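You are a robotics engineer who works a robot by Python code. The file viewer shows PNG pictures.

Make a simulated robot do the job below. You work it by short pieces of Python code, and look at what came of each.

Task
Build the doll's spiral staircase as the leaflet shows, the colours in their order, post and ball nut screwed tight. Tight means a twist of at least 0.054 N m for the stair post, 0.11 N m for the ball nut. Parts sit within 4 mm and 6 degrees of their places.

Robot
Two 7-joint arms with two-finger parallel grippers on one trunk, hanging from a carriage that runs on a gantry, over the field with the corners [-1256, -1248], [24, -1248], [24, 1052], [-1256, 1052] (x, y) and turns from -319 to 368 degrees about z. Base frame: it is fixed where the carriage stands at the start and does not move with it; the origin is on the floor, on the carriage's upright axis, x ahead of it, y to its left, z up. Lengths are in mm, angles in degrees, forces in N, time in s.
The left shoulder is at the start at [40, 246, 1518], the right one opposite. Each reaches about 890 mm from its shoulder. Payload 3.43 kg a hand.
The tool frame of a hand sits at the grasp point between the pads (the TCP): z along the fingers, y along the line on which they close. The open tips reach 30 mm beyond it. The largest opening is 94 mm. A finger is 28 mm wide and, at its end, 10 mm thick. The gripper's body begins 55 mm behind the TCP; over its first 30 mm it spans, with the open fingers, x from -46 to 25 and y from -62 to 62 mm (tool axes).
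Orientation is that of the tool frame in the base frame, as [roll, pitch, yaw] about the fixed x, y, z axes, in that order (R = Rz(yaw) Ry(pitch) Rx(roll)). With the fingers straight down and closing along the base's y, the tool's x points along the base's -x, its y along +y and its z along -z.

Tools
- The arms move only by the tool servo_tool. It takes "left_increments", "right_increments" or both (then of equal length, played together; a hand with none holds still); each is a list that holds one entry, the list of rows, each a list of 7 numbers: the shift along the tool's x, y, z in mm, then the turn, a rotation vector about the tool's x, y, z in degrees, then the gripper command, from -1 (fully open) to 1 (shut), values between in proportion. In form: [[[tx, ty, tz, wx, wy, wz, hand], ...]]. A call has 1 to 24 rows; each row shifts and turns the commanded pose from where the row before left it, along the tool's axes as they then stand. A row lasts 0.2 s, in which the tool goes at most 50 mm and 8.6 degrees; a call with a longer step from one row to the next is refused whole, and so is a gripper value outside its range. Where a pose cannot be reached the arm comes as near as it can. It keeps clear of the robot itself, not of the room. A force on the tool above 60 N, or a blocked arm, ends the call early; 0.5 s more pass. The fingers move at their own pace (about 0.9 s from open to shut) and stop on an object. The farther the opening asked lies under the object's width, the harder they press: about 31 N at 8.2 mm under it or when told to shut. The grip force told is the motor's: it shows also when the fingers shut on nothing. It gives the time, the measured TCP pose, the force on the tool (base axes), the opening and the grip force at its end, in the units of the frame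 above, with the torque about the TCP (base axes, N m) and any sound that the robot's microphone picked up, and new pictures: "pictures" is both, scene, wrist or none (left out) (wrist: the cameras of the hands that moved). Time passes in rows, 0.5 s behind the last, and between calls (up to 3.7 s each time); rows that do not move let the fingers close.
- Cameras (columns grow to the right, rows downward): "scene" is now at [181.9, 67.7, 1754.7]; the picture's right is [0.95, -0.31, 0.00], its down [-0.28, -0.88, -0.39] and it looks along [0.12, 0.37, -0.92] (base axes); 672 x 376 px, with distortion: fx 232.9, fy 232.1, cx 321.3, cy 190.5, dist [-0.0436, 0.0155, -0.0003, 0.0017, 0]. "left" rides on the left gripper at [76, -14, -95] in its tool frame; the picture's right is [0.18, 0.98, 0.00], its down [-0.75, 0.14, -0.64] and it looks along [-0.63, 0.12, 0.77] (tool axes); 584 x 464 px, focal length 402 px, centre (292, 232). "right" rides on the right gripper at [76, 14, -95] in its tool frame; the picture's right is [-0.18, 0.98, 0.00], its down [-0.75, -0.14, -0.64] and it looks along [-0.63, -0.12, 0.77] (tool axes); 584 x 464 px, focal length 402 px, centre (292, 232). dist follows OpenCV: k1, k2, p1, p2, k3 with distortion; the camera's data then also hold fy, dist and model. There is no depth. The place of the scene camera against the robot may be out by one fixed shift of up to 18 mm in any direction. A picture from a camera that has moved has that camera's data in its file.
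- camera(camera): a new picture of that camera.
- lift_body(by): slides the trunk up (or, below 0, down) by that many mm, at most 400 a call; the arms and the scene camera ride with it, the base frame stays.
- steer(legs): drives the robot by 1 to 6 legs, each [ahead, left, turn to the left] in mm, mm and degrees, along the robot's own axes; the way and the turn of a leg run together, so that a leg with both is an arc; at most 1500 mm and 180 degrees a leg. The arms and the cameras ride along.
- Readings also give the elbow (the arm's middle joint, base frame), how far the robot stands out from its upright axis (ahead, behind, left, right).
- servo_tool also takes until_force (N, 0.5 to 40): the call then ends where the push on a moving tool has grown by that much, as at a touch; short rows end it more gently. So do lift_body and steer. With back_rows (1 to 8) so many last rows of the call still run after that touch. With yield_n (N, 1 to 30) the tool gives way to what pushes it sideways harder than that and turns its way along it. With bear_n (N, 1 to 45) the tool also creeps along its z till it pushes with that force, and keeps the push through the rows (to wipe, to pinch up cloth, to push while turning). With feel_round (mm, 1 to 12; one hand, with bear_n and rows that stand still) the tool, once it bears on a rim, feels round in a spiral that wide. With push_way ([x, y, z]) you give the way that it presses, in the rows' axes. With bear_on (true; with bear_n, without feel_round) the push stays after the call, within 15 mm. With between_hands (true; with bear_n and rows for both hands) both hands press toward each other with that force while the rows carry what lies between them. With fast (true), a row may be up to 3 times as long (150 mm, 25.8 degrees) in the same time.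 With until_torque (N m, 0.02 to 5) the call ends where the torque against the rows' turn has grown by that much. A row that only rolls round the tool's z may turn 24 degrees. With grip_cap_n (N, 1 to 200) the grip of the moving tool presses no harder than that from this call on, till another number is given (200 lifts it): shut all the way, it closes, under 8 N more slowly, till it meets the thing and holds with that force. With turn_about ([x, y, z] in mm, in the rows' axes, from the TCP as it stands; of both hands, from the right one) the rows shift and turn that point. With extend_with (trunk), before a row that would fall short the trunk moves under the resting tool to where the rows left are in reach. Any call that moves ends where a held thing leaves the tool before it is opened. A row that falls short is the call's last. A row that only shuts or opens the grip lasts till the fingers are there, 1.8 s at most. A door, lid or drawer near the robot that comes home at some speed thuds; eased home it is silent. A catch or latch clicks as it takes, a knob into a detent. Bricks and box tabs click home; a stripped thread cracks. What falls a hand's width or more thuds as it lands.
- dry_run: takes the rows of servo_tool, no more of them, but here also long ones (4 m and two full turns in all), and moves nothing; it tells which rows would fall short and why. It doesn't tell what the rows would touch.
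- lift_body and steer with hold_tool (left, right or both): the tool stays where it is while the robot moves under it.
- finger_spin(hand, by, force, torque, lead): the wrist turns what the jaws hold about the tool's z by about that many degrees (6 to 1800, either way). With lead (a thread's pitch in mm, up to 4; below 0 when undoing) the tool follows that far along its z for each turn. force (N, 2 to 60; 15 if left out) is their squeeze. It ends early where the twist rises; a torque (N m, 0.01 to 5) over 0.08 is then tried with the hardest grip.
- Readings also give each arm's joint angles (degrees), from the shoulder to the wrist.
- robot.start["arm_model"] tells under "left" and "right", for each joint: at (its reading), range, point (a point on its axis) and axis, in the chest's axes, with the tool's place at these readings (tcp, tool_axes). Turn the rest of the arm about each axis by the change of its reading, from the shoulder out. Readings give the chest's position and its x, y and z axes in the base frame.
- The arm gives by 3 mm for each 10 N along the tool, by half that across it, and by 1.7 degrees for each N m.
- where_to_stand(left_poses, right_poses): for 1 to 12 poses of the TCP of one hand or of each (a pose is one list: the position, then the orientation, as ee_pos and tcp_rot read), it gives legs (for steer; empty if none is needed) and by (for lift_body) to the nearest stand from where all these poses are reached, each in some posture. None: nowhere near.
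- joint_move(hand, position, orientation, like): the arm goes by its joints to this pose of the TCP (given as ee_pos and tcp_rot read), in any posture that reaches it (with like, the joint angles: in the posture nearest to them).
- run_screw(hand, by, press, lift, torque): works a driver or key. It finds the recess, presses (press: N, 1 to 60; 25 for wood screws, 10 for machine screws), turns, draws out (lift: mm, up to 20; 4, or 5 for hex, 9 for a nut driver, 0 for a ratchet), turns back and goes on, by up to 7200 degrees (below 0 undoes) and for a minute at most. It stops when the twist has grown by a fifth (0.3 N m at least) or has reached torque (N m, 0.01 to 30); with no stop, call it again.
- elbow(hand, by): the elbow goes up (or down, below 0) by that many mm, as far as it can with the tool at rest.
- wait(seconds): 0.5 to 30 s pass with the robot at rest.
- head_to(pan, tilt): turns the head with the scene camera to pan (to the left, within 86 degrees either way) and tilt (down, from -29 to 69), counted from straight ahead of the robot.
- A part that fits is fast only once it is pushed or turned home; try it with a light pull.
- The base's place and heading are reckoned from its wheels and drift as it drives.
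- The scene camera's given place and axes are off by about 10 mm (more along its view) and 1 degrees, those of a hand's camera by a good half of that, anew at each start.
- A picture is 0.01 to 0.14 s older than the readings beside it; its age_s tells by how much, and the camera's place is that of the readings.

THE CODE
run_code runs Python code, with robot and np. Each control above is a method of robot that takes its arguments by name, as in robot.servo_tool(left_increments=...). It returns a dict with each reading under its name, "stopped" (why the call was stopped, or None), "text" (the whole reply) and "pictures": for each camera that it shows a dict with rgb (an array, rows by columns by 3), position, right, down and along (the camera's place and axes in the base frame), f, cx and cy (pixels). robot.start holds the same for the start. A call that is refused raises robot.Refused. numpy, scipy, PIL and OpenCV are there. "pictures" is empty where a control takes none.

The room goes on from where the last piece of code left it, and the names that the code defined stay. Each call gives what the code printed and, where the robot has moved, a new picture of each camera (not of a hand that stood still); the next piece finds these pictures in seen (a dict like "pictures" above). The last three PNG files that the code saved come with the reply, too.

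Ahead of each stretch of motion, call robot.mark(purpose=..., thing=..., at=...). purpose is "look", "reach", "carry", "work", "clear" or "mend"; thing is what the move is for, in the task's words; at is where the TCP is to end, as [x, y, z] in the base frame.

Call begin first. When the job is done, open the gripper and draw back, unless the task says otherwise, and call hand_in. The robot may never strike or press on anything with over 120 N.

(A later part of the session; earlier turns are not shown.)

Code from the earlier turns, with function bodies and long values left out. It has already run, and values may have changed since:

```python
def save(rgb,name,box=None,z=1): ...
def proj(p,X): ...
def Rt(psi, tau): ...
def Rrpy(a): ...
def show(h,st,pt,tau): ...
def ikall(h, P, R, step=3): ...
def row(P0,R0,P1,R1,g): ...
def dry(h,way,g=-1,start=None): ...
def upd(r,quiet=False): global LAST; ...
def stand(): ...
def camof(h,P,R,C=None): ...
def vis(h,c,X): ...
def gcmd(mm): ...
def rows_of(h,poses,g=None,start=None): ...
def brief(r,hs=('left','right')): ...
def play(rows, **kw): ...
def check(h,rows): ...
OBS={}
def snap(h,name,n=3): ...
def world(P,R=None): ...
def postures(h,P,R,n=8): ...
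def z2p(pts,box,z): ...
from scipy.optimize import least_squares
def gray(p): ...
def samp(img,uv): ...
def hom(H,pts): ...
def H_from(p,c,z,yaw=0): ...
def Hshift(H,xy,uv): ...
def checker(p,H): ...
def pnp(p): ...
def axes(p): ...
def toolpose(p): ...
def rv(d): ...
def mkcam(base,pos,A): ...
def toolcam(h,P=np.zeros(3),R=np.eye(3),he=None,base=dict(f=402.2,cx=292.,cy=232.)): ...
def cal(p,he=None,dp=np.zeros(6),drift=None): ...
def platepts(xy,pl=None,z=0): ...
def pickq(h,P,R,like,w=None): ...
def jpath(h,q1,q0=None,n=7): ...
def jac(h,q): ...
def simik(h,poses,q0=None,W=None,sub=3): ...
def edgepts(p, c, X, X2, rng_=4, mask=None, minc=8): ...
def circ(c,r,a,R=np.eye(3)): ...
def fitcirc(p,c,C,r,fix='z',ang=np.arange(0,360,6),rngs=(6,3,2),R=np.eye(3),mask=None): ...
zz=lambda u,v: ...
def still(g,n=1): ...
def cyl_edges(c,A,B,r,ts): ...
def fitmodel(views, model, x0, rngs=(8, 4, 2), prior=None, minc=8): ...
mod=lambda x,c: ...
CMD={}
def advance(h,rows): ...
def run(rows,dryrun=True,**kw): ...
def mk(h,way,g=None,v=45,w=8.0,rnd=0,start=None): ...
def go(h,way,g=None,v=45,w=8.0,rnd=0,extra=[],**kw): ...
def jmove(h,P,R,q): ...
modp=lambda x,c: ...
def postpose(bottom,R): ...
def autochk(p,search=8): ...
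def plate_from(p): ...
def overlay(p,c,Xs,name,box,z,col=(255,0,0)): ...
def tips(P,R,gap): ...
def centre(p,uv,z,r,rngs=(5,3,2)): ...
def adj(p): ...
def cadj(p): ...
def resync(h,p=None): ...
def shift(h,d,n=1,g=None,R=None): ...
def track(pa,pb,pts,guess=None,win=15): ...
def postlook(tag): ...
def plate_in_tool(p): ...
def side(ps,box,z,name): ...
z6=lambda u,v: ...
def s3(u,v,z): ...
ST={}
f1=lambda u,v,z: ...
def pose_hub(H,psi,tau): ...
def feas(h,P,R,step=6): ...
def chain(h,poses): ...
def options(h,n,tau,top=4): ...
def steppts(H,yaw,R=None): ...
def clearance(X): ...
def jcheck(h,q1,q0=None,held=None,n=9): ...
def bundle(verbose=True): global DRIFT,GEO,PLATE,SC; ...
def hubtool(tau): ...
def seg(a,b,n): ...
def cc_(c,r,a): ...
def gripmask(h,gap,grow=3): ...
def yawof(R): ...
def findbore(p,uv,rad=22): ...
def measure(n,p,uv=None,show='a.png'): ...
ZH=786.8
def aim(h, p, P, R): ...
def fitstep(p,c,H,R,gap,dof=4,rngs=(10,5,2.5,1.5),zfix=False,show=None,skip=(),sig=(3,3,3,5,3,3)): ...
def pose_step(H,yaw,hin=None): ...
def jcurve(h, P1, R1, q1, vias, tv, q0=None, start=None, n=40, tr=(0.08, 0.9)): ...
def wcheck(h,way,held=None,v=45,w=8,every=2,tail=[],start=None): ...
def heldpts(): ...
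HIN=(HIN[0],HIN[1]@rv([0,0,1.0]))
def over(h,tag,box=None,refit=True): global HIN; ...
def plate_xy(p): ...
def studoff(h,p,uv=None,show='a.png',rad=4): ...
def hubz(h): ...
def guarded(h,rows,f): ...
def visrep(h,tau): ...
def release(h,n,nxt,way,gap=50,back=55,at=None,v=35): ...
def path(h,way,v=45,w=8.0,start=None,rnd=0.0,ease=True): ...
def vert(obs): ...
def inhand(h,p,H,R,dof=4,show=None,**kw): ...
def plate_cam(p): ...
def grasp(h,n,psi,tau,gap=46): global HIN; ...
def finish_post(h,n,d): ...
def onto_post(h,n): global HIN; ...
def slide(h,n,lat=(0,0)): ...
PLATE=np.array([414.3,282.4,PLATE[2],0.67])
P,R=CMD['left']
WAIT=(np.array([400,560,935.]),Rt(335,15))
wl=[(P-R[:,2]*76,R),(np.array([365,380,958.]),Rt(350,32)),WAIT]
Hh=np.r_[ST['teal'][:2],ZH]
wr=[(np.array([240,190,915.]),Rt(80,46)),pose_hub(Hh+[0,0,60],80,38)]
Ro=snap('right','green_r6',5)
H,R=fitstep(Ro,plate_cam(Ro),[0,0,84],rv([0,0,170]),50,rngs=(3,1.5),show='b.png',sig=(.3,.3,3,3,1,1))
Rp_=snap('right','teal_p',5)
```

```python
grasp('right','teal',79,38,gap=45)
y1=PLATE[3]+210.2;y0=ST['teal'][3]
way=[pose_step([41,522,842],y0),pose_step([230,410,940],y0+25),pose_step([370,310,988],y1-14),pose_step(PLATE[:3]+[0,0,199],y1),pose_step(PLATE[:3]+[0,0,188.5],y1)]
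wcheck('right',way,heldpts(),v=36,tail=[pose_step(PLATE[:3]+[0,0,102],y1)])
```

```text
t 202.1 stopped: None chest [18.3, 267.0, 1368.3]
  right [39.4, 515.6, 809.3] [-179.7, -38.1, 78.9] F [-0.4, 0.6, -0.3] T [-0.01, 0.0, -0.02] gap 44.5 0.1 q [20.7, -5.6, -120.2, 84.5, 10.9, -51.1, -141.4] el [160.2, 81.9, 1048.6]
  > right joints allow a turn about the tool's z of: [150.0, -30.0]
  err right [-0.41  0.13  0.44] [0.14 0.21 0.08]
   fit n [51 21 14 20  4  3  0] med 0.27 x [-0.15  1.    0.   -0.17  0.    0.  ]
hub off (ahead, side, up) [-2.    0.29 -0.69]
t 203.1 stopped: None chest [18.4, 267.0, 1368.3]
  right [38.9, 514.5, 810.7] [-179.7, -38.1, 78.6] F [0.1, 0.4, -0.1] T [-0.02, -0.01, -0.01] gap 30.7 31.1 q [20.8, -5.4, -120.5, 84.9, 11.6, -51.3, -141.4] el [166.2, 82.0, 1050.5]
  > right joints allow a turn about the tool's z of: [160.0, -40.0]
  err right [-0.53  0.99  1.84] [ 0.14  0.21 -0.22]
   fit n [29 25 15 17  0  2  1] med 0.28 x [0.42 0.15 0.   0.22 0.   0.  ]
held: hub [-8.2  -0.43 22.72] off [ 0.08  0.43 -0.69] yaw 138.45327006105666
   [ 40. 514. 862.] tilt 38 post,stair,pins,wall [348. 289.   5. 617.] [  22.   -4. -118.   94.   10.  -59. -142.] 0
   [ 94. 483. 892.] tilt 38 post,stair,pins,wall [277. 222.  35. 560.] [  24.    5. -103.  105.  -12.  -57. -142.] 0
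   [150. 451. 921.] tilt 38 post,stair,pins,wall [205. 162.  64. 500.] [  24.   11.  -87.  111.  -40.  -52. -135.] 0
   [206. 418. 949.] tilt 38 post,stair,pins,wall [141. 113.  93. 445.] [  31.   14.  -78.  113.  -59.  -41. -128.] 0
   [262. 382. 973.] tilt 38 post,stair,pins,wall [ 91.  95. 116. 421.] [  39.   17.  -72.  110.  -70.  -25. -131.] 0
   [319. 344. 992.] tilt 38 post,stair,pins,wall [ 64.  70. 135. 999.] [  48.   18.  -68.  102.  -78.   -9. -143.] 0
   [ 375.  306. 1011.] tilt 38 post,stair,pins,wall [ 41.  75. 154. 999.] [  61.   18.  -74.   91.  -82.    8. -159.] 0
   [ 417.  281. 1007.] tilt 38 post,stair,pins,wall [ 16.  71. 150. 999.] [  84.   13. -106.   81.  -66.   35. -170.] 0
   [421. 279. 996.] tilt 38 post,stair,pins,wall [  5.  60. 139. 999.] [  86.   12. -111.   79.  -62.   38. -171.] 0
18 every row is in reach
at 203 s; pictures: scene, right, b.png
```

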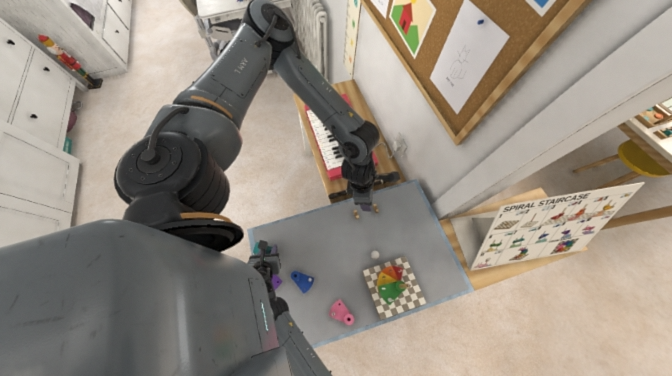

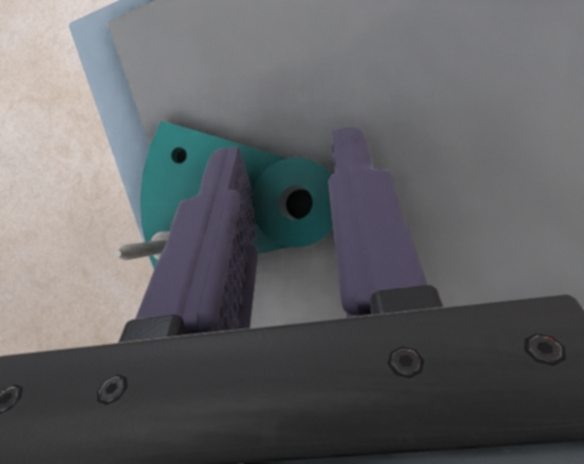

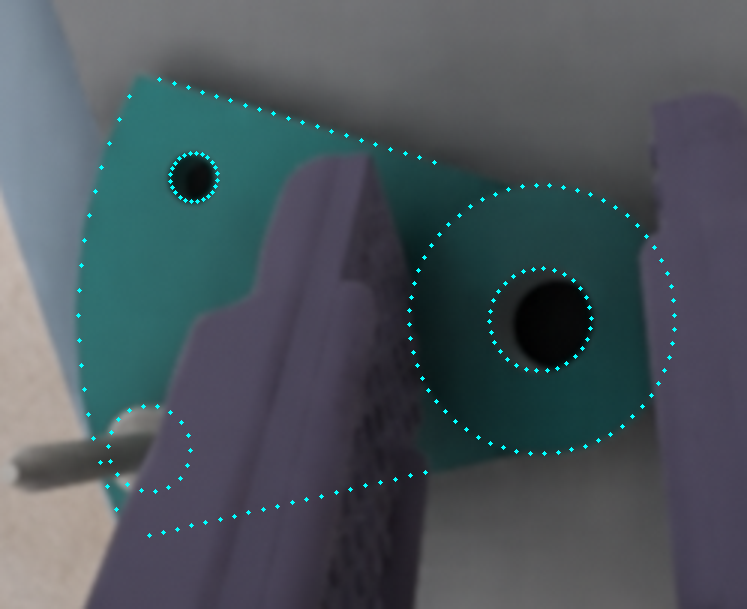

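```python
robot.mark(purpose='carry',thing='teal step',at=pose_step(PLATE[:3]+[0,0,102],y1)[0].tolist())
go('right',way,v=36,rnd=.8)
p=snap('right','teal_o0',6)
H,R=inhand('right',p,*HIN,rngs=(2.5,1.5),sig=(1,1,.2,1,1,1),skip=(2,),show='b.png');print(H)
d=studoff('right',p)
```

```text
t 207.0 stopped: None chest [18.4, 268.2, 1368.5]
  right [420.7, 278.3, 995.2] [-179.8, -38.2, 150.9] F [0.2, 0.0, 0.1] T [-0.03, -0.02, -0.04] gap 30.7 31.0 q [84.3, 12.1, -109.1, 78.5, -64.4, 36.3, -172.0] el [394.1, -19.7, 1327.8]
  > right joints allow a turn about the tool's z of: [350.0, -30.0]
  err right [-0.47 -0.91 -1.2 ] [ 0.09  0.08 -0.18]
   fit n [28 22  0 18  0  2  0] med 0.21 x [ 0.03 -0.19  0.    0.24  0.    0.  ]
[-8.06 -0.36 22.82]
hub top at 187.8 stud in step [-0.4  -1.15] score 98 -> move by [-0.24  1.19  0.  ] post at [414.33 283.32 950.46] step rpy [  -0.05   -0.04 -149.25]
at 207 s; pictures: scene, right, b.png, a.png
```

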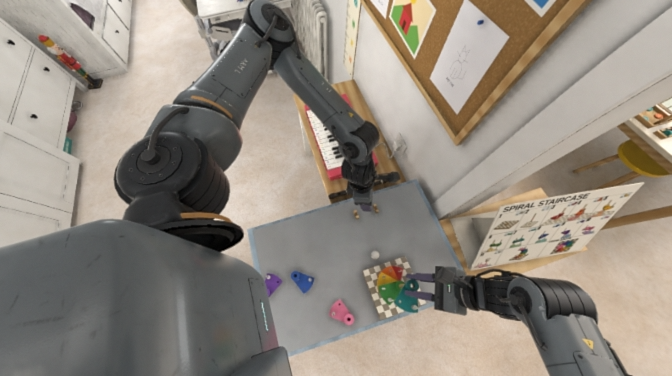

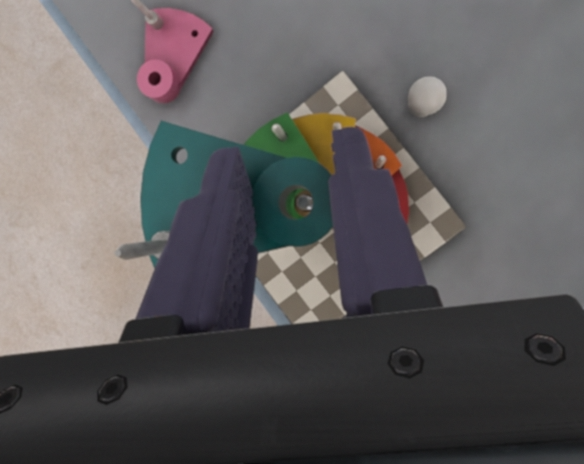

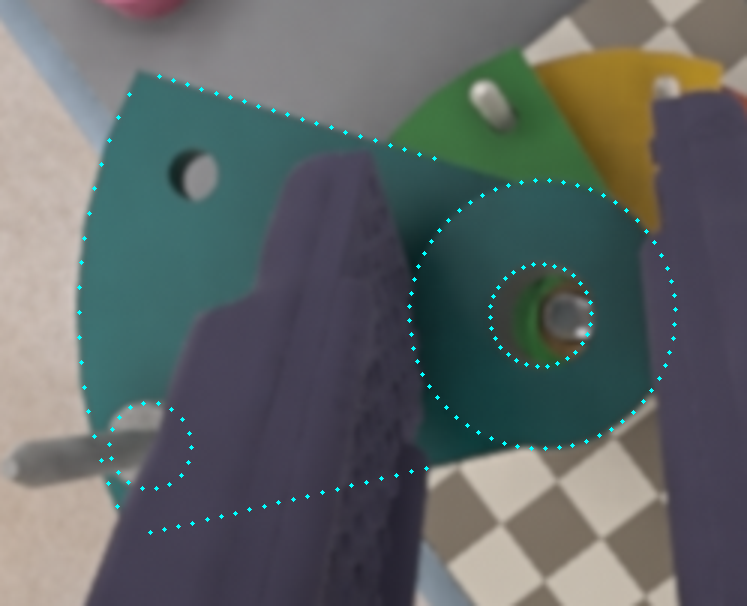

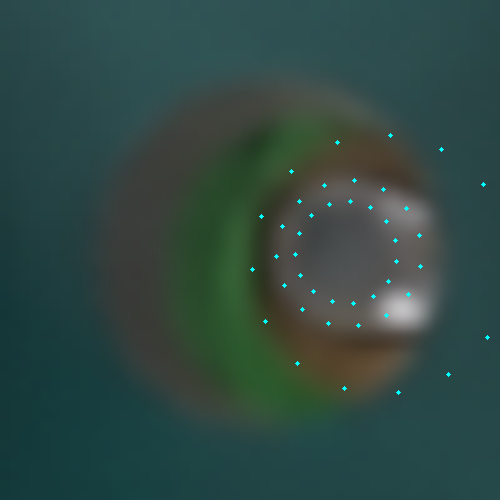

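```python
def place(h,n):
    r,d=onto_post(h,n)
    assert not r['stopped'] and hubz(h)<166 and np.linalg.norm(d)<.9
    F=np.array(r[h+'_wrist_force'][:2]);lat=F*0.3 if np.linalg.norm(F)>2 else (0,0)
    r=slide(h,n,lat)
    p=snap(h,n+'_o5',3)
    try: print(autochk(p),plate_xy(p))
    except Exception as e: print(e)
place('right','teal')
```

```text
fit n [22  0  0 17  0 15  3] med 0.22 x [ 0.28 -0.02  0.    0.06  0.    0.  ]
hub top at 187.8 stud in step [-0.55 -0.95] score 93 -> move by [-0.01  1.1   0.  ] post at [414.31 283.1  950.46] step rpy [  -0.05   -0.04 -149.19]
t 208.1 stopped: None chest [18.7, 267.6, 1368.0]
  right [421.6, 280.8, 981.4] [-179.5, -38.0, 150.8] F [0.9, -0.6, 0.0] T [0.02, 0.01, 0.0] gap 30.7 30.5 q [86.8, 10.4, -116.2, 78.8, -56.2, 39.5, -168.4] el [398.8, -10.0, 1335.9]
  > right joints allow a turn about the tool's z of: [350.0, -30.0]
  err right [0.44 0.93 0.53] [-0.22  0.02 -0.1 ]
hub top at 174.2 stud in step [0.7  0.75] score 402 -> move by [-0.22 -1.    0.  ] post at [413.98 282.77 950.46] step rpy [   0.16   -0.08 -149.15]
t 208.7 stopped: None chest [18.7, 267.5, 1367.9]
  right [421.0, 278.4, 979.1] [-179.7, -38.0, 150.8] F [-0.3, 0.1, 0.2] T [-0.02, 0.05, 0.0] gap 30.7 30.8 q [86.7, 10.5, -116.4, 78.6, -56.2, 39.5, -168.6] el [395.9, -5.6, 1336.3]
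  > right joints allow a turn about the tool's z of: [350.0, -30.0]
  err right [ 0.04 -0.57 -0.47] [-0.08 -0.05 -0.22]
hub top at 171.5 stud in step [ 0.1 -0. ] score 457 -> move by [-0.09 -0.05  0.  ] post at [413.78 281.83 950.46] step rpy [   0.1    -0.02 -149.26]
t 210.4 stopped: stopped in row 6 (right hand): the force on the tool changed by as much as was asked; the commanded pose now lies on the row's line, as far along as the tool got chest [18.6, 267.5, 1367.9]
  right [420.2, 279.4, 976.6] [-179.7, -38.0, 150.8] F [0.9, 0.0, -0.9] T [0.02, 0.0, -0.02] gap 30.7 31.5 q [86.3, 10.2, -116.6, 78.1, -56.0, 39.4, -168.8] el [395.3, -7.2, 1334.2]
  > right joints allow a turn about the tool's z of: [350.0, -30.0]
  > stopped in row 6 (right hand): the force on the tool changed by as much as was asked; the commanded pose now lies on the row's line, as far along as the tool got
  err right [-0.68  0.49  5.03] [-0.08 -0.05 -0.22]
hub top at 168.69425870415557
hub top at 168.4 stud in step [-0.05 -0.1 ] score 482 -> move by [-0.01  0.11 -0.  ] post at [413.26 282.71 950.46] step rpy [   0.06    0.04 -149.34]
Traceback (most recent call last):
  File "code84", line 10, in <module>
    place('right','teal')
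    ~~~~~^^^^^^^^^^^^^^^^
  File "code84", line 4, in place
    assert not r['stopped'] and hubz(h)<166 and np.linalg.norm(d)<.9
           ^^^^^^^^^^^^^^^^^^^^^^^^^^^^^^^^^^^^^^^^^^^^^^^^^^^^^^^^^
AssertionError
at 210 s; pictures: scene, right, a.png, b.png, c.png
```

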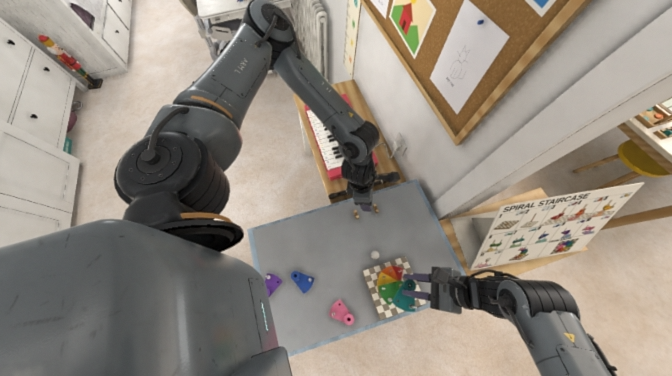

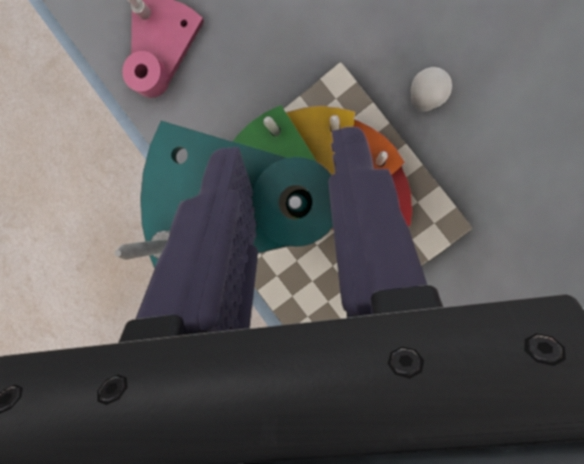

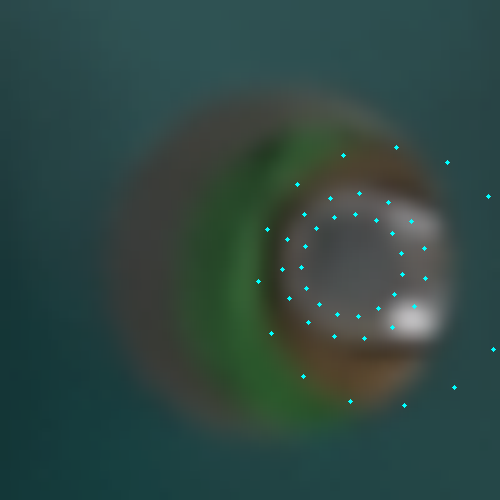

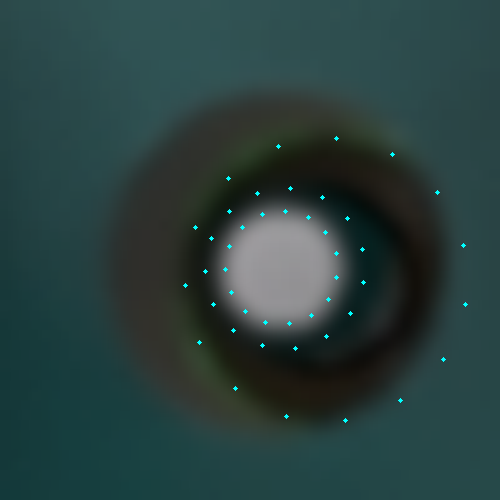

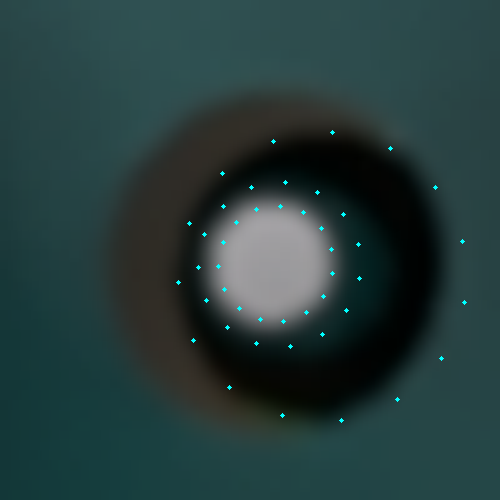

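```python
def rebore(h,p):
    global HIN
    Hi,Ri=HIN;t=toolcam(h);c=mkcam(p,Ri.T@(t['position']-Hi),Ri.T@axes(t))
    rgb=p['rgb'].astype(np.float32);lin=(rgb/255)**2.2
    an=np.arange(0,360,10.);ref=samp(lin,proj(c,circ([0,0,0],8.5,an)))
    ch=ref.mean(0);ch=ch-ch.mean();rs=np.arange(4.5,8.51,.05);rad=[]
    for a in an:
        v=samp(lin,proj(c,np.outer(rs,[np.cos(np.radians(a)),np.sin(np.radians(a)),0])))@ch
        lo,hi=v[:8].mean(),v[-25:-10].mean();k=np.nonzero(v<(lo+hi)/2)[0];rad.append(rs[k[-1]] if len(k) else np.nan)
    rad=np.array(rad);ok=np.isfinite(rad);U=np.c_[np.cos(np.radians(an)),np.sin(np.radians(an)),0*an+1]
    o=least_squares(lambda x:U[ok]@x-rad[ok],[0,0,6.1],loss='cauchy',f_scale=.1);print('bore',o.x,'res',np.median(np.abs(o.fun)).round(3))
    if np.median(np.abs(o.fun))<.12 and 5.7<o.x[2]<6.6: HIN=(Hi+Ri@[o.x[0],o.x[1],0],Ri)
    print('HIN',HIN[0])
p=snap('right','teal_o3',8);rebore('right',p);rebore('right',p);d=studoff('right',p,rad=1.5)
```

```text
bore [-0.41 -0.16  6.14] res 0.025
HIN [-8.13 -0.23 22.77]
bore [-0.    0.    6.13] res 0.033
HIN [-8.13 -0.22 22.77]
hub top at 168.4 stud in step [0.45 0.25] score 460 -> move by [-0.26 -0.44 -0.  ] post at [413.28 282.5  950.46] step rpy [   0.06    0.04 -149.34]
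at 210 s; pictures: a.png
```

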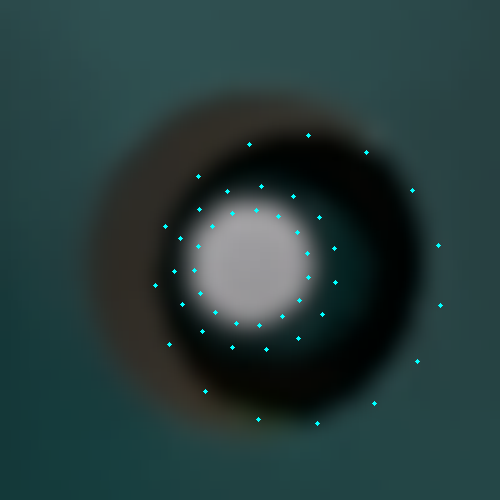

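```python
def finish_post(h,n,d):
    for i in range(3):
        if np.linalg.norm(d)<0.95: break
        run({h:shift(h,0.9*d+[0,0,-max(0,min(1.3,hubz(h)-170))],2)})
        p=snap(h,n+'_o2',4);d=studoff(h,p,show='b.png',rad=2.5)
    assert np.linalg.norm(d)<1.1
    dz=hubz(h)-162.5
    r=guarded(h,shift(h,d+[0,0,-0.3])+shift(h,[0,0,-dz],int(dz)),3.5)
    p=snap(h,n+'_o3',4);return r,studoff(h,p,show='c.png',rad=2.5)
def onto_post(h,n):
    global HIN
    p=snap(h,n+'_o1',4)
    H,R=inhand(h,p,*HIN,rngs=(2.5,1.5),sig=(1,1,.2,1,1,1),skip=(1,2));assert np.linalg.norm(H-HIN[0])<1.2
    d=studoff(h,p,show='a.png');assert np.linalg.norm(d)<3.8
    dz=hubz(h)-3-171.8
    run({h:shift(h,0.5*d+[0,0,-3])+shift(h,[0,0,-(dz-3)],2)+shift(h,[0,0,-2])+shift(h,[0,0,-1])})
    p=snap(h,n+'_o2',6);rebore(h,p);d=studoff(h,p,show='b.png',rad=3)
    return finish_post(h,n,d)
def down(h,n,r,d):
    assert not r['stopped'] and hubz(h)<166 and np.linalg.norm(d)<.9
    F=np.array(r[h+'_wrist_force'][:2]);lat=F*0.3 if np.linalg.norm(F)>2 else (0,0)
    r=slide(h,n,lat)
    p=snap(h,n+'_o5',3)
    try: print(autochk(p),plate_xy(p))
    except Exception as e: print(e)
def place(h,n): down(h,n,*onto_post(h,n))
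down('right','teal',*finish_post('right','teal',d*1.2))
```

```text
t 212.0 stopped: None chest [18.7, 267.5, 1367.9]
  right [421.1, 280.3, 969.8] [-179.8, -38.0, 150.8] F [0.1, -0.3, -0.1] T [-0.04, 0.0, -0.01] gap 30.7 31.1 q [85.7, 9.9, -117.0, 77.4, -55.6, 39.3, -169.1] el [397.3, -5.5, 1330.9]
  > right joints allow a turn about the tool's z of: [350.0, -30.0]
  err right [ 0.53  1.92 -0.54] [-0.01 -0.09 -0.28]
hub top at 161.8935827061557
hub top at 161.6 stud in step [-0.    0.25] score 442 -> move by [ 0.13 -0.21  0.  ] post at [414.53 283.1  950.46] step rpy [   0.1    -0.   -149.29]
t 217.0 stopped: stopped in row 18 (right hand): the force on the tool changed by as much as was asked; the commanded pose now lies on the row's line, as far along as the tool got chest [18.7, 267.5, 1367.5]
  right [420.5, 279.3, 908.3] [-179.8, -38.0, 150.8] F [-0.1, 0.3, 0.8] T [-0.01, -0.01, -0.02] gap 30.7 31.1 q [81.2, 5.4, -124.1, 69.5, -48.6, 40.9, -170.4] el [394.3, 17.4, 1298.0]
  > right joints allow a turn about the tool's z of: [360.0, -20.0]
  > stopped in row 18 (right hand): the force on the tool changed by as much as was asked; the commanded pose now lies on the row's line, as far along as the tool got
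  err right [-0.07  0.92  1.85] [-0.01 -0.09 -0.28]
hub top at 100.39358270615571
seat 102
(4, np.float64(1.1501494034576358)) [413.54 283.09   0.58]
at 217 s; pictures: scene, right, c.png
```

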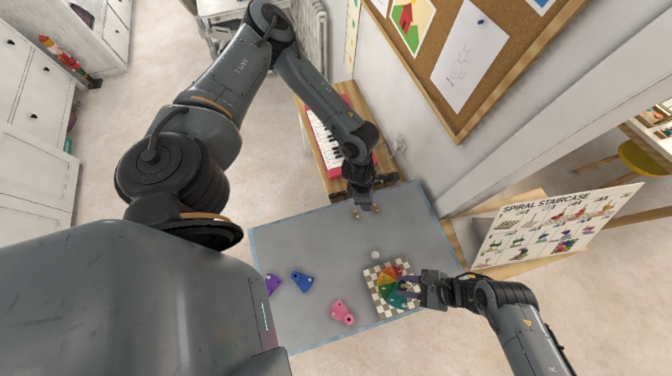

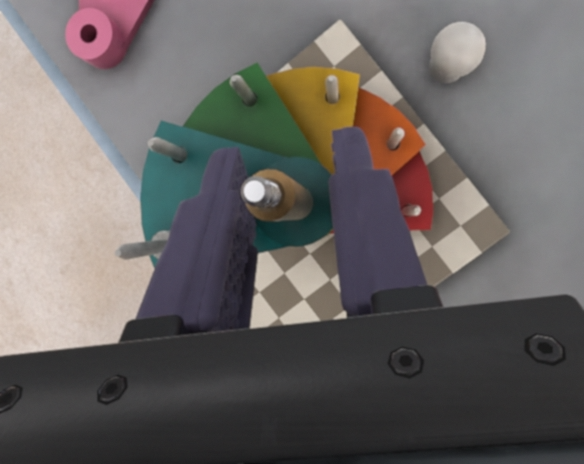

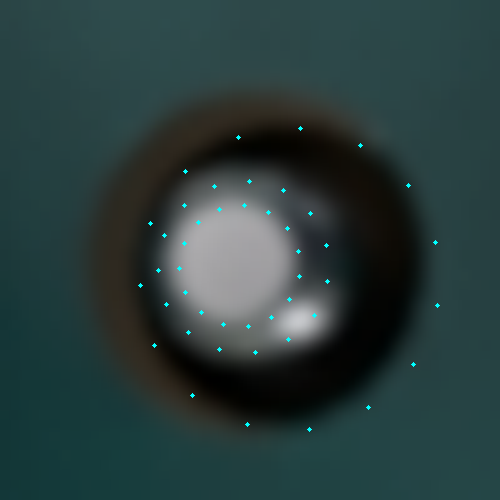

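```python
NST=5.3
def release_up(h,n,nxt,psi,vias=[]):
    P,R=CMD[h];Hh=np.r_[ST[nxt][:2],ZH]
    way=[(np.r_[P[:2],1004.],R)]+vias+[pose_hub(Hh+[0,0,60],psi,38)]
    wcheck(h,way,v=36,tail=[pose_hub(Hh,psi,38)])
    robot.mark(purpose='clear',thing=n+' step',at=way[0][0].tolist())
    run({h:still(gcmd(44),1)})
    robot.mark(purpose='reach',thing=nxt+' step',at=pose_hub(Hh,psi,38)[0].tolist())
    go(h,way,gcmd(44),v=36,rnd=.5)
    measure(nxt,snap(h,nxt+'_p',5))
release_up('right','teal','blue',115,[(np.array([290,335,1000.]),Rt(136,38)),(np.array([180,382,945.]),Rt(122,38))])
```

```text
[421. 278. 961.] tilt 38 post,stair,pins,wall [  0.  11. 112. 999.] [  87.    9. -121.   77.  -51.   41. -168.] 0
   [ 396.  289. 1003.] tilt 38 post,stair,pins,wall [ 29.  53. 154. 999.] [  89.   14. -115.   88.  -52.   36. -159.] 0
   [ 332.  317. 1001.] tilt 38 post,stair,pins,wall [ 69.  58. 152. 999.] [  84.   17. -110.  102.  -49.   22. -144.] 0
   [270. 344. 990.] tilt 38 post,stair,pins,wall [ 87.  87. 141. 999.] [  79.   17. -108.  111.  -45.    8. -133.] 0
   [212. 369. 961.] tilt 38 post,stair,pins,wall [116.  86. 112. 491.] [  71.   14. -110.  115.  -41.   -7. -126.] 0
   [159. 389. 922.] tilt 38 post,stair,pins,wall [157. 110.  73. 495.] [  63.   10. -114.  114.  -35.  -20. -124.] 0
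   [121. 403. 880.] tilt 38 post,stair,pins,wall [197. 138.  32. 532.] [  55.    7. -119.  110.  -28.  -27. -127.] 0
   [111. 406. 869.] tilt 38 post,stair,pins,wall [209. 149.  20. 542.] [  53.    7. -120.  108.  -26.  -28. -129.] 0
16 every row is in reach
t 217.7 stopped: None chest [18.7, 267.5, 1367.6]
  right [420.5, 279.3, 908.2] [-179.8, -38.0, 150.8] F [0.5, 0.0, 0.4] T [-0.02, 0.01, 0.0] gap 44.9 0.1 q [81.2, 5.4, -124.1, 69.5, -48.6, 40.9, -170.4] el [394.3, 17.4, 1298.0]
  > left_mean force: [0.12, 0.05, -0.27]
  > right_mean force: [0.02, 0.05, 0.49]
  > right joints allow a turn about the tool's z of: [360.0, -20.0]
  err right [-0.07  0.92 -0.37] [-0.01 -0.09 -0.28]
t 221.2 stopped: None chest [18.6, 267.5, 1367.6]
  right [112.1, 407.3, 867.7] [-179.5, -37.8, 114.8] F [-0.1, -0.2, -0.1] T [0.02, 0.0, 0.01] gap 44.9 0.0 q [52.8, 6.6, -119.4, 108.0, -27.0, -28.1, -128.2] el [323.7, 13.8, 1150.1]
  > right joints allow a turn about the tool's z of: [350.0, -70.0]
  err right [ 0.99  1.05 -1.36] [-0.35  0.27  0.11]
   fit n [60 10 12 20  1  1  0] med 0.13 x [-0.12 -0.21  0.   -1.7   0.    0.  ]
   fit n [60 10 13 20  1  1  0] med 0.14 x [-0.   -0.03 -0.29 -0.04  0.    0.  ]
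blue was [107.97 412.99 785.8  290.43] now [106.9  414.39 786.8 ] 288.72985686293134 free z [106.87 414.39 786.51]
at 221 s; pictures: scene, right, a.png
```

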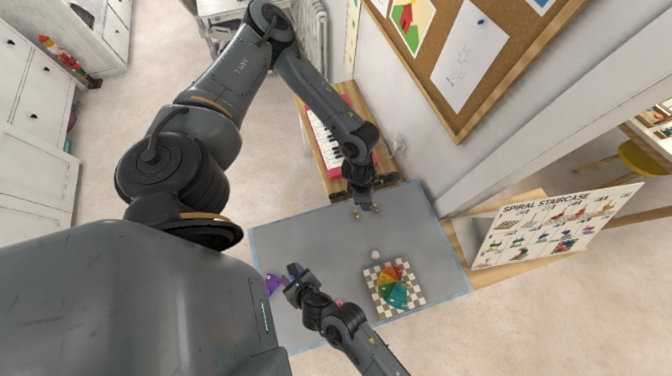

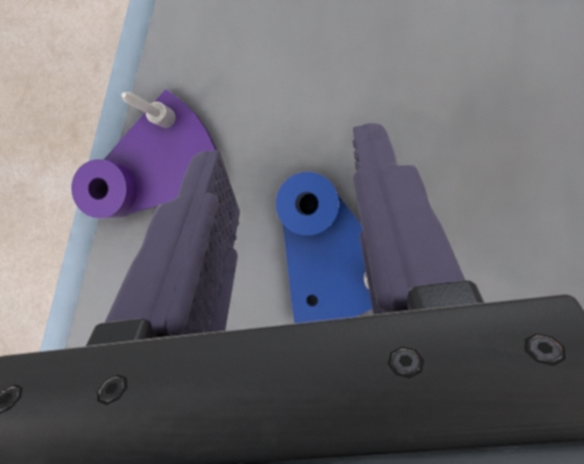

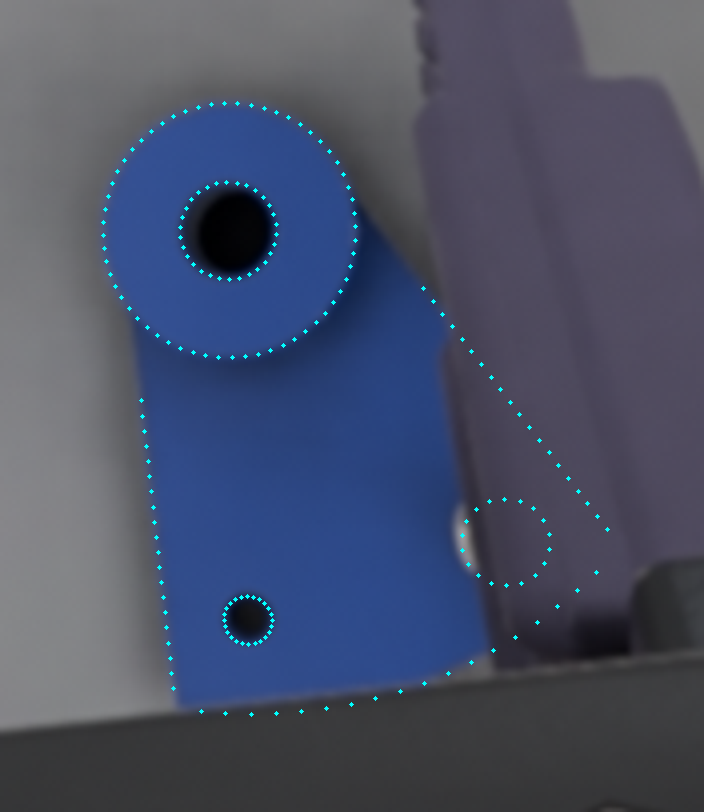

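```python
measure('purple',OBS['blue_p'],uv=(98,188))
grasp('right','blue',114,38,gap=44)
y1=210.8+40;y0=ST['blue'][3]
way=[pose_step([107,414,845],y0),pose_step([250,352,960],y0-15),pose_step([370,302,992],y1+6),pose_step(PLATE[:3]+[0,0,200],y1),pose_step(PLATE[:3]+[0,0,188.5],y1)]
wcheck('right',way,heldpts(),v=36,tail=[pose_step(PLATE[:3]+[0,0,120],y1)])
```

```text
fit n [60 15  0  0 14 10  9] med 0.24 x [ 0.04 -0.16  0.    1.47  0.    0.  ]
   fit n [60 15  0  0 12 12  8] med 0.16 x [-0.51  0.19 -0.86  0.13  0.    0.  ]
purple was [ -3.23 388.56 785.8   25.76] now [ -3.14 389.69 786.8 ] 27.237032096684782 free z [ -3.68 389.63 785.94]
t 222.8 stopped: None chest [18.7, 267.5, 1367.6]
  right [109.8, 408.1, 806.8] [-179.8, -38.2, 113.7] F [-0.4, 0.2, -0.2] T [-0.07, 0.02, 0.0] gap 44.9 0.1 q [47.4, 5.6, -123.4, 97.7, -18.9, -24.4, -135.7] el [298.7, 17.4, 1127.7]
  > right joints allow a turn about the tool's z of: [320.0, -60.0]
  err right [-0.12  0.5  -2.06] [ 0.12  0.22 -0.18]
   fit n [53 14  0 11  0  0  0] med 0.23 x [-0.13 -0.58  0.    0.05  0.    0.  ]
hub off (ahead, side, up) [-0.76  0.6   1.55]
t 223.8 stopped: None chest [18.7, 267.5, 1367.6]
  right [109.8, 408.3, 807.2] [-179.8, -38.2, 113.7] F [0.6, -0.2, 0.3] T [0.01, -0.01, 0.01] gap 30.9 31.1 q [47.4, 5.6, -123.4, 97.8, -18.9, -24.5, -135.6] el [299.6, 14.7, 1122.9]
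  > left_mean force: [-0.11, -0.08, -0.16]
  > right_mean force: [0.14, 0.04, 0.11]
  > right joints allow a turn about the tool's z of: [320.0, -60.0]
  err right [-0.12  0.7  -1.66] [ 0.12  0.22 -0.18]
   fit n [25 16  0 11  0  0  0] med 0.23 x [ 0.35  0.01  0.   -0.69  0.    0.  ]
held: hub [-7.76 -0.02 20.21] off [-1.11  0.02  1.55] yaw 288.09061529388566
   [110. 408. 826.] tilt 38 post,stair,pins,wall [211. 151. -28. 543.] [  49.    6. -122.  101.  -21.  -26. -134.] 0
   [132. 398. 884.] tilt 38 post,stair,pins,wall [188. 129.  29. 520.] [  55.   10. -118.  111.  -27.  -29. -126.] 0
   [184. 376. 926.] tilt 38 post,stair,pins,wall [140.  94.  71. 504.] [  61.   16. -113.  118.  -31.  -28. -119.] 0
   [235. 353. 968.] tilt 38 post,stair,pins,wall [104.  69. 113. 999.] [  67.   23. -109.  123.  -35.  -25. -112.] 0
   [294. 327. 992.] tilt 38 post,stair,pins,wall [ 68.  37. 138. 999.] [  71.   29. -106.  124.  -37.  -22. -107.] 0
   [ 357.  301. 1009.] tilt 38 post,stair,pins,wall [ 33.  54. 155. 999.] [  74.   35. -103.  122.  -37.  -19. -102.] 0
   [ 409.  278. 1006.] tilt 38 post,stair,pins,wall [ 18.  51. 152. 999.] [  74.   38. -102.  118.  -36.  -17. -101.] 0
   [413. 276. 994.] tilt 38 post,stair,pins,wall [  6.  38. 139. 999.] [  73.   38. -102.  116.  -35.  -17. -103.] 0
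15 every row is in reach
at 224 s; pictures: scene, right, a.png, b.png
```

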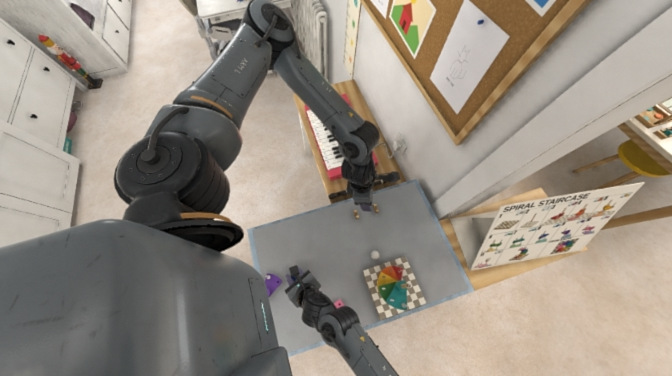

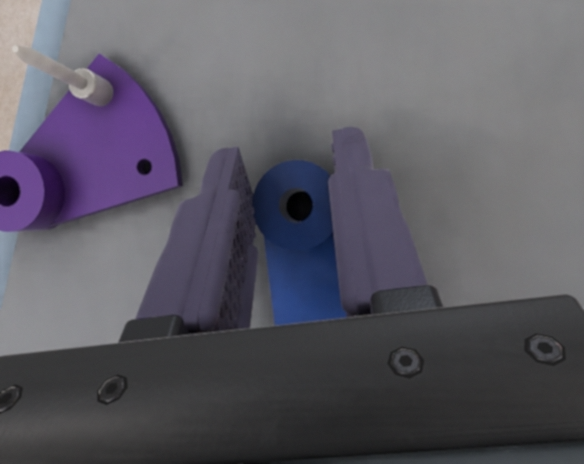

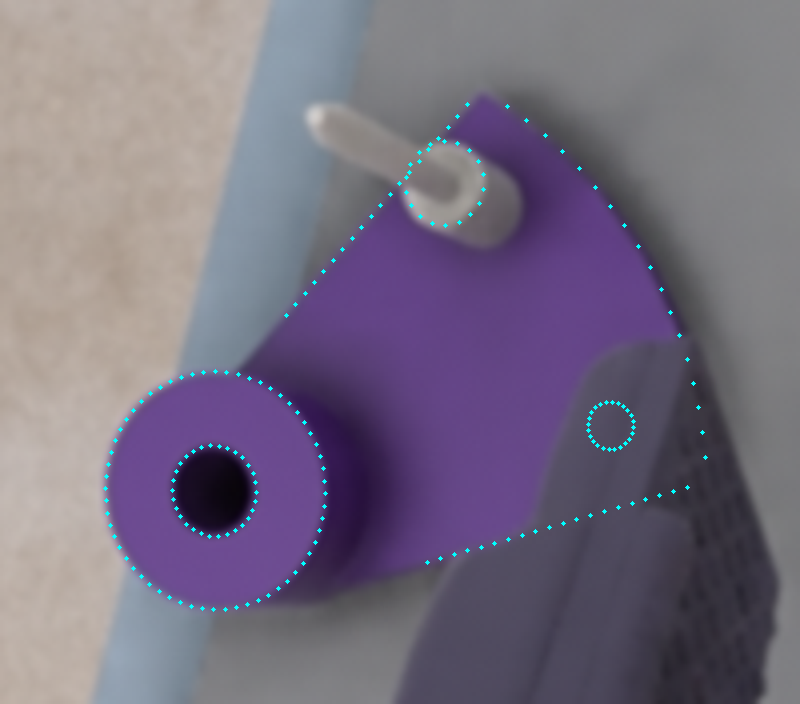

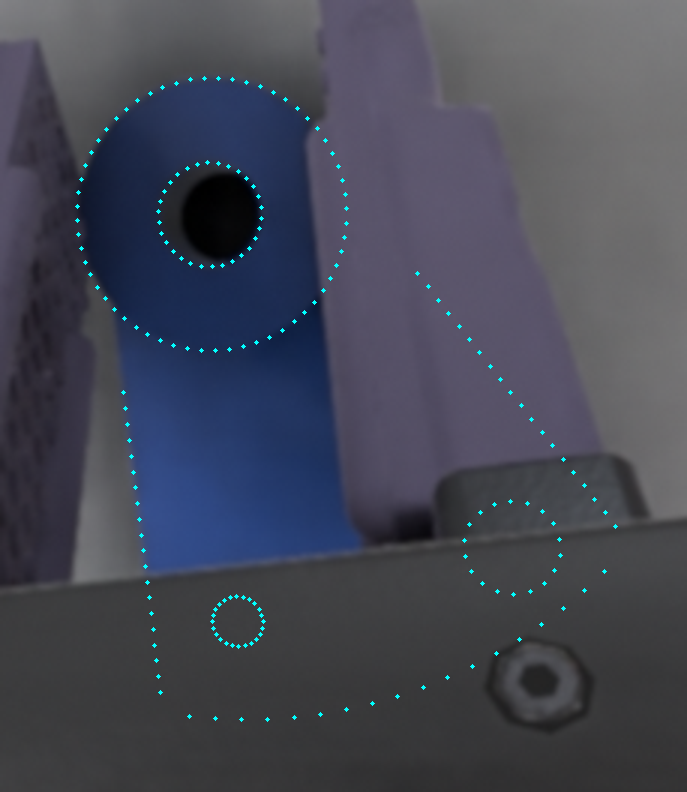

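```python
robot.mark(purpose='carry',thing='blue step',at=pose_step(PLATE[:3]+[0,0,120],y1)[0].tolist())
go('right',way,v=36,rnd=.8)
place('right','blue')
```

```text
t 227.1 stopped: None chest [19.2, 268.2, 1367.0]
  right [411.8, 276.0, 993.7] [-179.2, -37.9, 76.0] F [-1.0, -0.1, -0.2] T [0.0, -0.02, 0.04] gap 30.9 31.2 q [72.9, 37.7, -101.9, 116.0, -35.2, -17.2, -102.9] el [334.4, -158.6, 1279.4]
  > right joints allow a turn about the tool's z of: [290.0, -90.0]
  err right [-1.11 -0.18 -0.45] [-0.11  0.45 -0.06]
   fit n [18  0  0  9  0  0  0] med 0.16 x [ 0.17 -0.01  0.    0.3   0.    0.  ]
hub top at 187.8 stud in step [-0.55  0.75] score 108 -> move by [ 0.89  0.27 -0.01] post at [414.79 282.24 950.45] step rpy [  -0.37   -0.19 -109.28]
t 228.3 stopped: None chest [19.2, 268.2, 1367.0]
  right [412.8, 276.8, 977.2] [-179.2, -37.9, 76.0] F [0.8, 0.7, 1.1] T [0.03, 0.01, -0.03] gap 30.9 30.8 q [71.1, 37.0, -102.7, 113.9, -33.4, -17.4, -105.2] el [331.1, -154.8, 1266.8]
  > right joints allow a turn about the tool's z of: [300.0, -80.0]
  err right [-0.56  0.48 -0.73] [-0.11  0.45 -0.06]
bore [-0.09 -0.01  6.1 ] res 0.062
HIN [-7.69 -0.02 20.27]
hub top at 171.0 stud in step [0.8 0.4] score 403 -> move by [ 0.11 -0.89  0.  ] post at [414.93 282.43 950.46] step rpy [  -0.31   -0.2  -109.3 ]
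t 230.7 stopped: None chest [19.1, 268.2, 1367.0]
  right [412.6, 275.7, 969.8] [-179.2, -37.9, 76.0] F [-0.3, -0.5, -0.8] T [0.02, -0.01, -0.02] gap 30.9 30.5 q [70.3, 36.9, -103.1, 113.0, -32.5, -17.3, -106.4] el [331.2, -152.7, 1263.1]
  > right joints allow a turn about the tool's z of: [300.0, -80.0]
  err right [-0.87  0.27  1.2 ] [-0.11  0.45 -0.06]
hub top at 164.12537624053778
hub top at 163.6 stud in step [-0.15 -0.7 ] score 401 -> move by [-0.61  0.37  0.  ] post at [414.04 282.04 950.46] step rpy [  -0.33   -0.26 -109.28]
t 234.2 stopped: stopped in row 14 (right hand): the force on the tool changed by as much as was asked; the commanded pose now lies on the row's line, as far along as the tool got chest [19.2, 268.2, 1367.2]
  right [412.4, 275.7, 925.1] [-179.5, -38.1, 76.2] F [0.8, 0.2, -0.6] T [0.02, -0.03, -0.01] gap 30.9 31.6 q [66.8, 35.1, -106.3, 107.9, -26.7, -17.1, -111.5] el [329.2, -144.9, 1246.8]
  > right joints allow a turn about the tool's z of: [320.0, -80.0]
  > stopped in row 14 (right hand): the force on the tool changed by as much as was asked; the commanded pose now lies on the row's line, as far along as the tool got
  err right [-1.07  0.27  4.62] [ 0.03  0.17 -0.05]
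hub top at 119.44675021699015
seat 120
(7, np.float64(1.866018102573813)) [413.89 282.55   0.64]
at 234 s; pictures: scene, right, a.png, b.png, c.png
```

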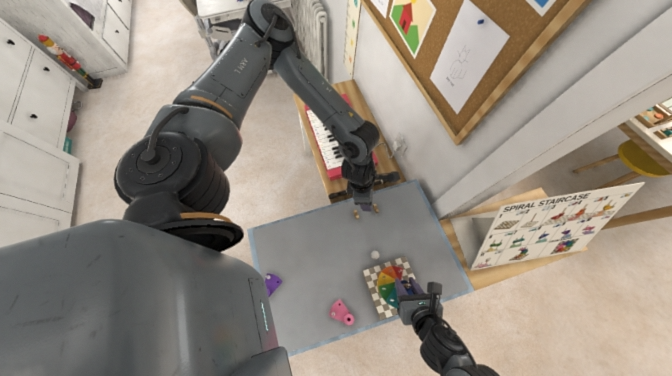

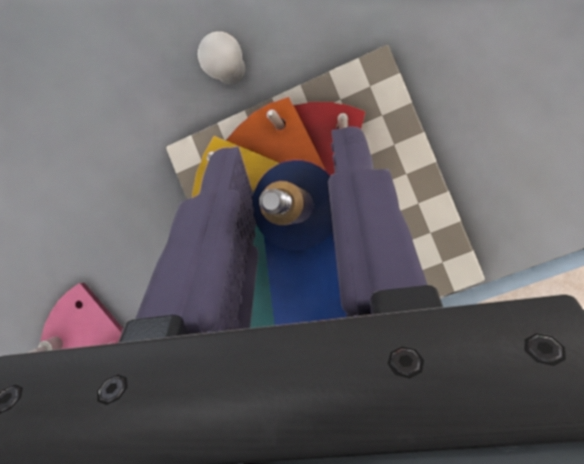

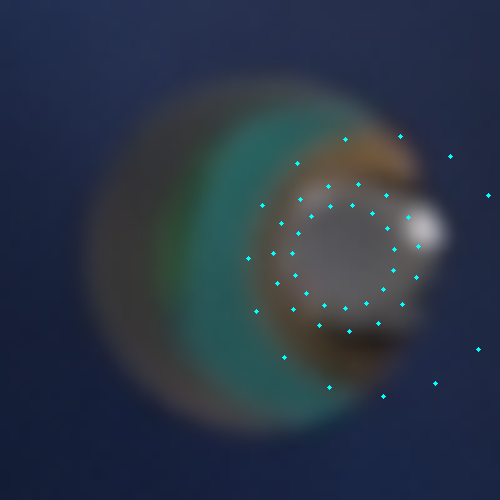

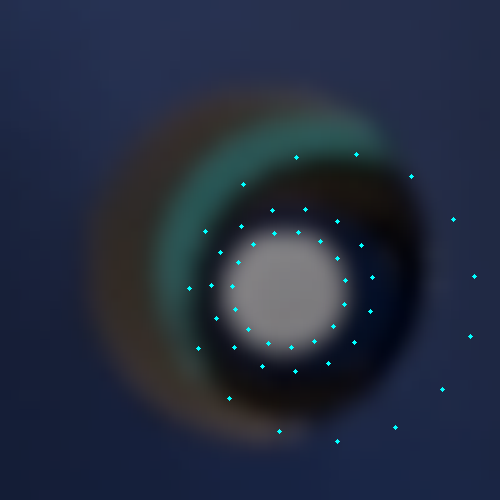

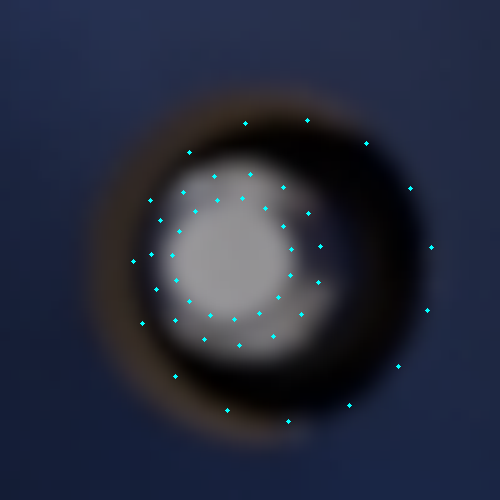

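```python
NST=6.4
release_up('right','blue','purple',137,[(np.array([290,310,1000.]),Rt(95,38)),(np.array([120,355,945.]),Rt(122,38))])
S_=snap('scene','S_blue',6);save(S_['rgb'],'b.png',(360,250,440,330),11)
```

```text
[413. 275. 976.] tilt 38 post,stair,pins,wall [  0.   7. 127. 999.] [  72.   37. -104.  114.  -32.  -17. -105.] 0
   [ 374.  286. 1003.] tilt 38 post,stair,pins,wall [ 20.  34. 154. 999.] [  74.   37. -103.  121.  -36.  -18. -104.] 0
   [ 308.  305. 1001.] tilt 38 post,stair,pins,wall [ 72.  33. 152. 999.] [  73.   34. -105.  126.  -37.  -20. -107.] 0
   [244. 322. 985.] tilt 38 post,stair,pins,wall [102.  70. 136. 999.] [  70.   29. -108.  127.  -37.  -22. -113.] 0
   [181. 339. 965.] tilt 38 post,stair,pins,wall [147.  94. 116. 999.] [  66.   22. -112.  127.  -36.  -24. -118.] 0
   [118. 356. 944.] tilt 38 post,stair,pins,wall [192. 140.  95. 999.] [  62.   14. -115.  124.  -37.  -25. -123.] 0
   [ 62. 370. 907.] tilt 38 post,stair,pins,wall [242. 183.  58. 643.] [  56.    7. -120.  118.  -35.  -27. -130.] 0
   [ 15. 381. 877.] tilt 38 post,stair,pins,wall [290. 230.  28. 646.] [  51.    1. -124.  112.  -33.  -27. -135.] 0
   [  2. 385. 869.] tilt 38 post,stair,pins,wall [303. 243.  20. 640.] [  50.   -1. -125.  110.  -33.  -27. -136.] 0
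18 every row is in reach
t 234.9 stopped: None chest [19.2, 268.2, 1367.2]
  right [412.3, 275.7, 925.1] [-179.5, -38.1, 76.2] F [0.4, 0.1, 0.0] T [-0.03, -0.01, -0.01] gap 44.8 0.1 q [66.8, 35.1, -106.3, 107.9, -26.7, -17.1, -111.5] el [329.2, -144.9, 1246.8]
  > left_mean force: [0.12, -0.46, -0.06]
  > right_mean force: [0.14, -0.12, 0.35]
  > right joints allow a turn about the tool's z of: [320.0, -80.0]
  err right [-1.17  0.27  0.6 ] [ 0.03  0.17 -0.05]
t 238.9 stopped: None chest [19.3, 267.8, 1368.1]
  right [0.9, 386.0, 873.0] [-179.7, -38.3, 136.5] F [-0.4, -0.5, 0.5] T [-0.03, 0.02, -0.01] gap 44.8 0.0 q [49.4, -0.8, -124.6, 109.6, -33.3, -26.7, -136.1] el [305.3, 55.9, 1135.1]
  > right joints allow a turn about the tool's z of: [360.0, -50.0]
  err right [-1.4   1.38  3.94] [ 0.03  0.38 -0.31]
   fit n [60 11  0  4  8  4  0] med 0.16 x [-0.05 -0.04  0.   -0.21  0.    0.  ]
   fit n [60 11  0  4  8  4  0] med 0.15 x [-0.02 -0.   -0.26  0.01  0.    0.  ]
purple was [ -3.14 389.69 786.8   27.24] now [ -3.96 388.98 786.8 ] 27.022404289639333 free z [ -3.98 388.97 786.54]
at 239 s; pictures: scene, right, a.png, b.png
```

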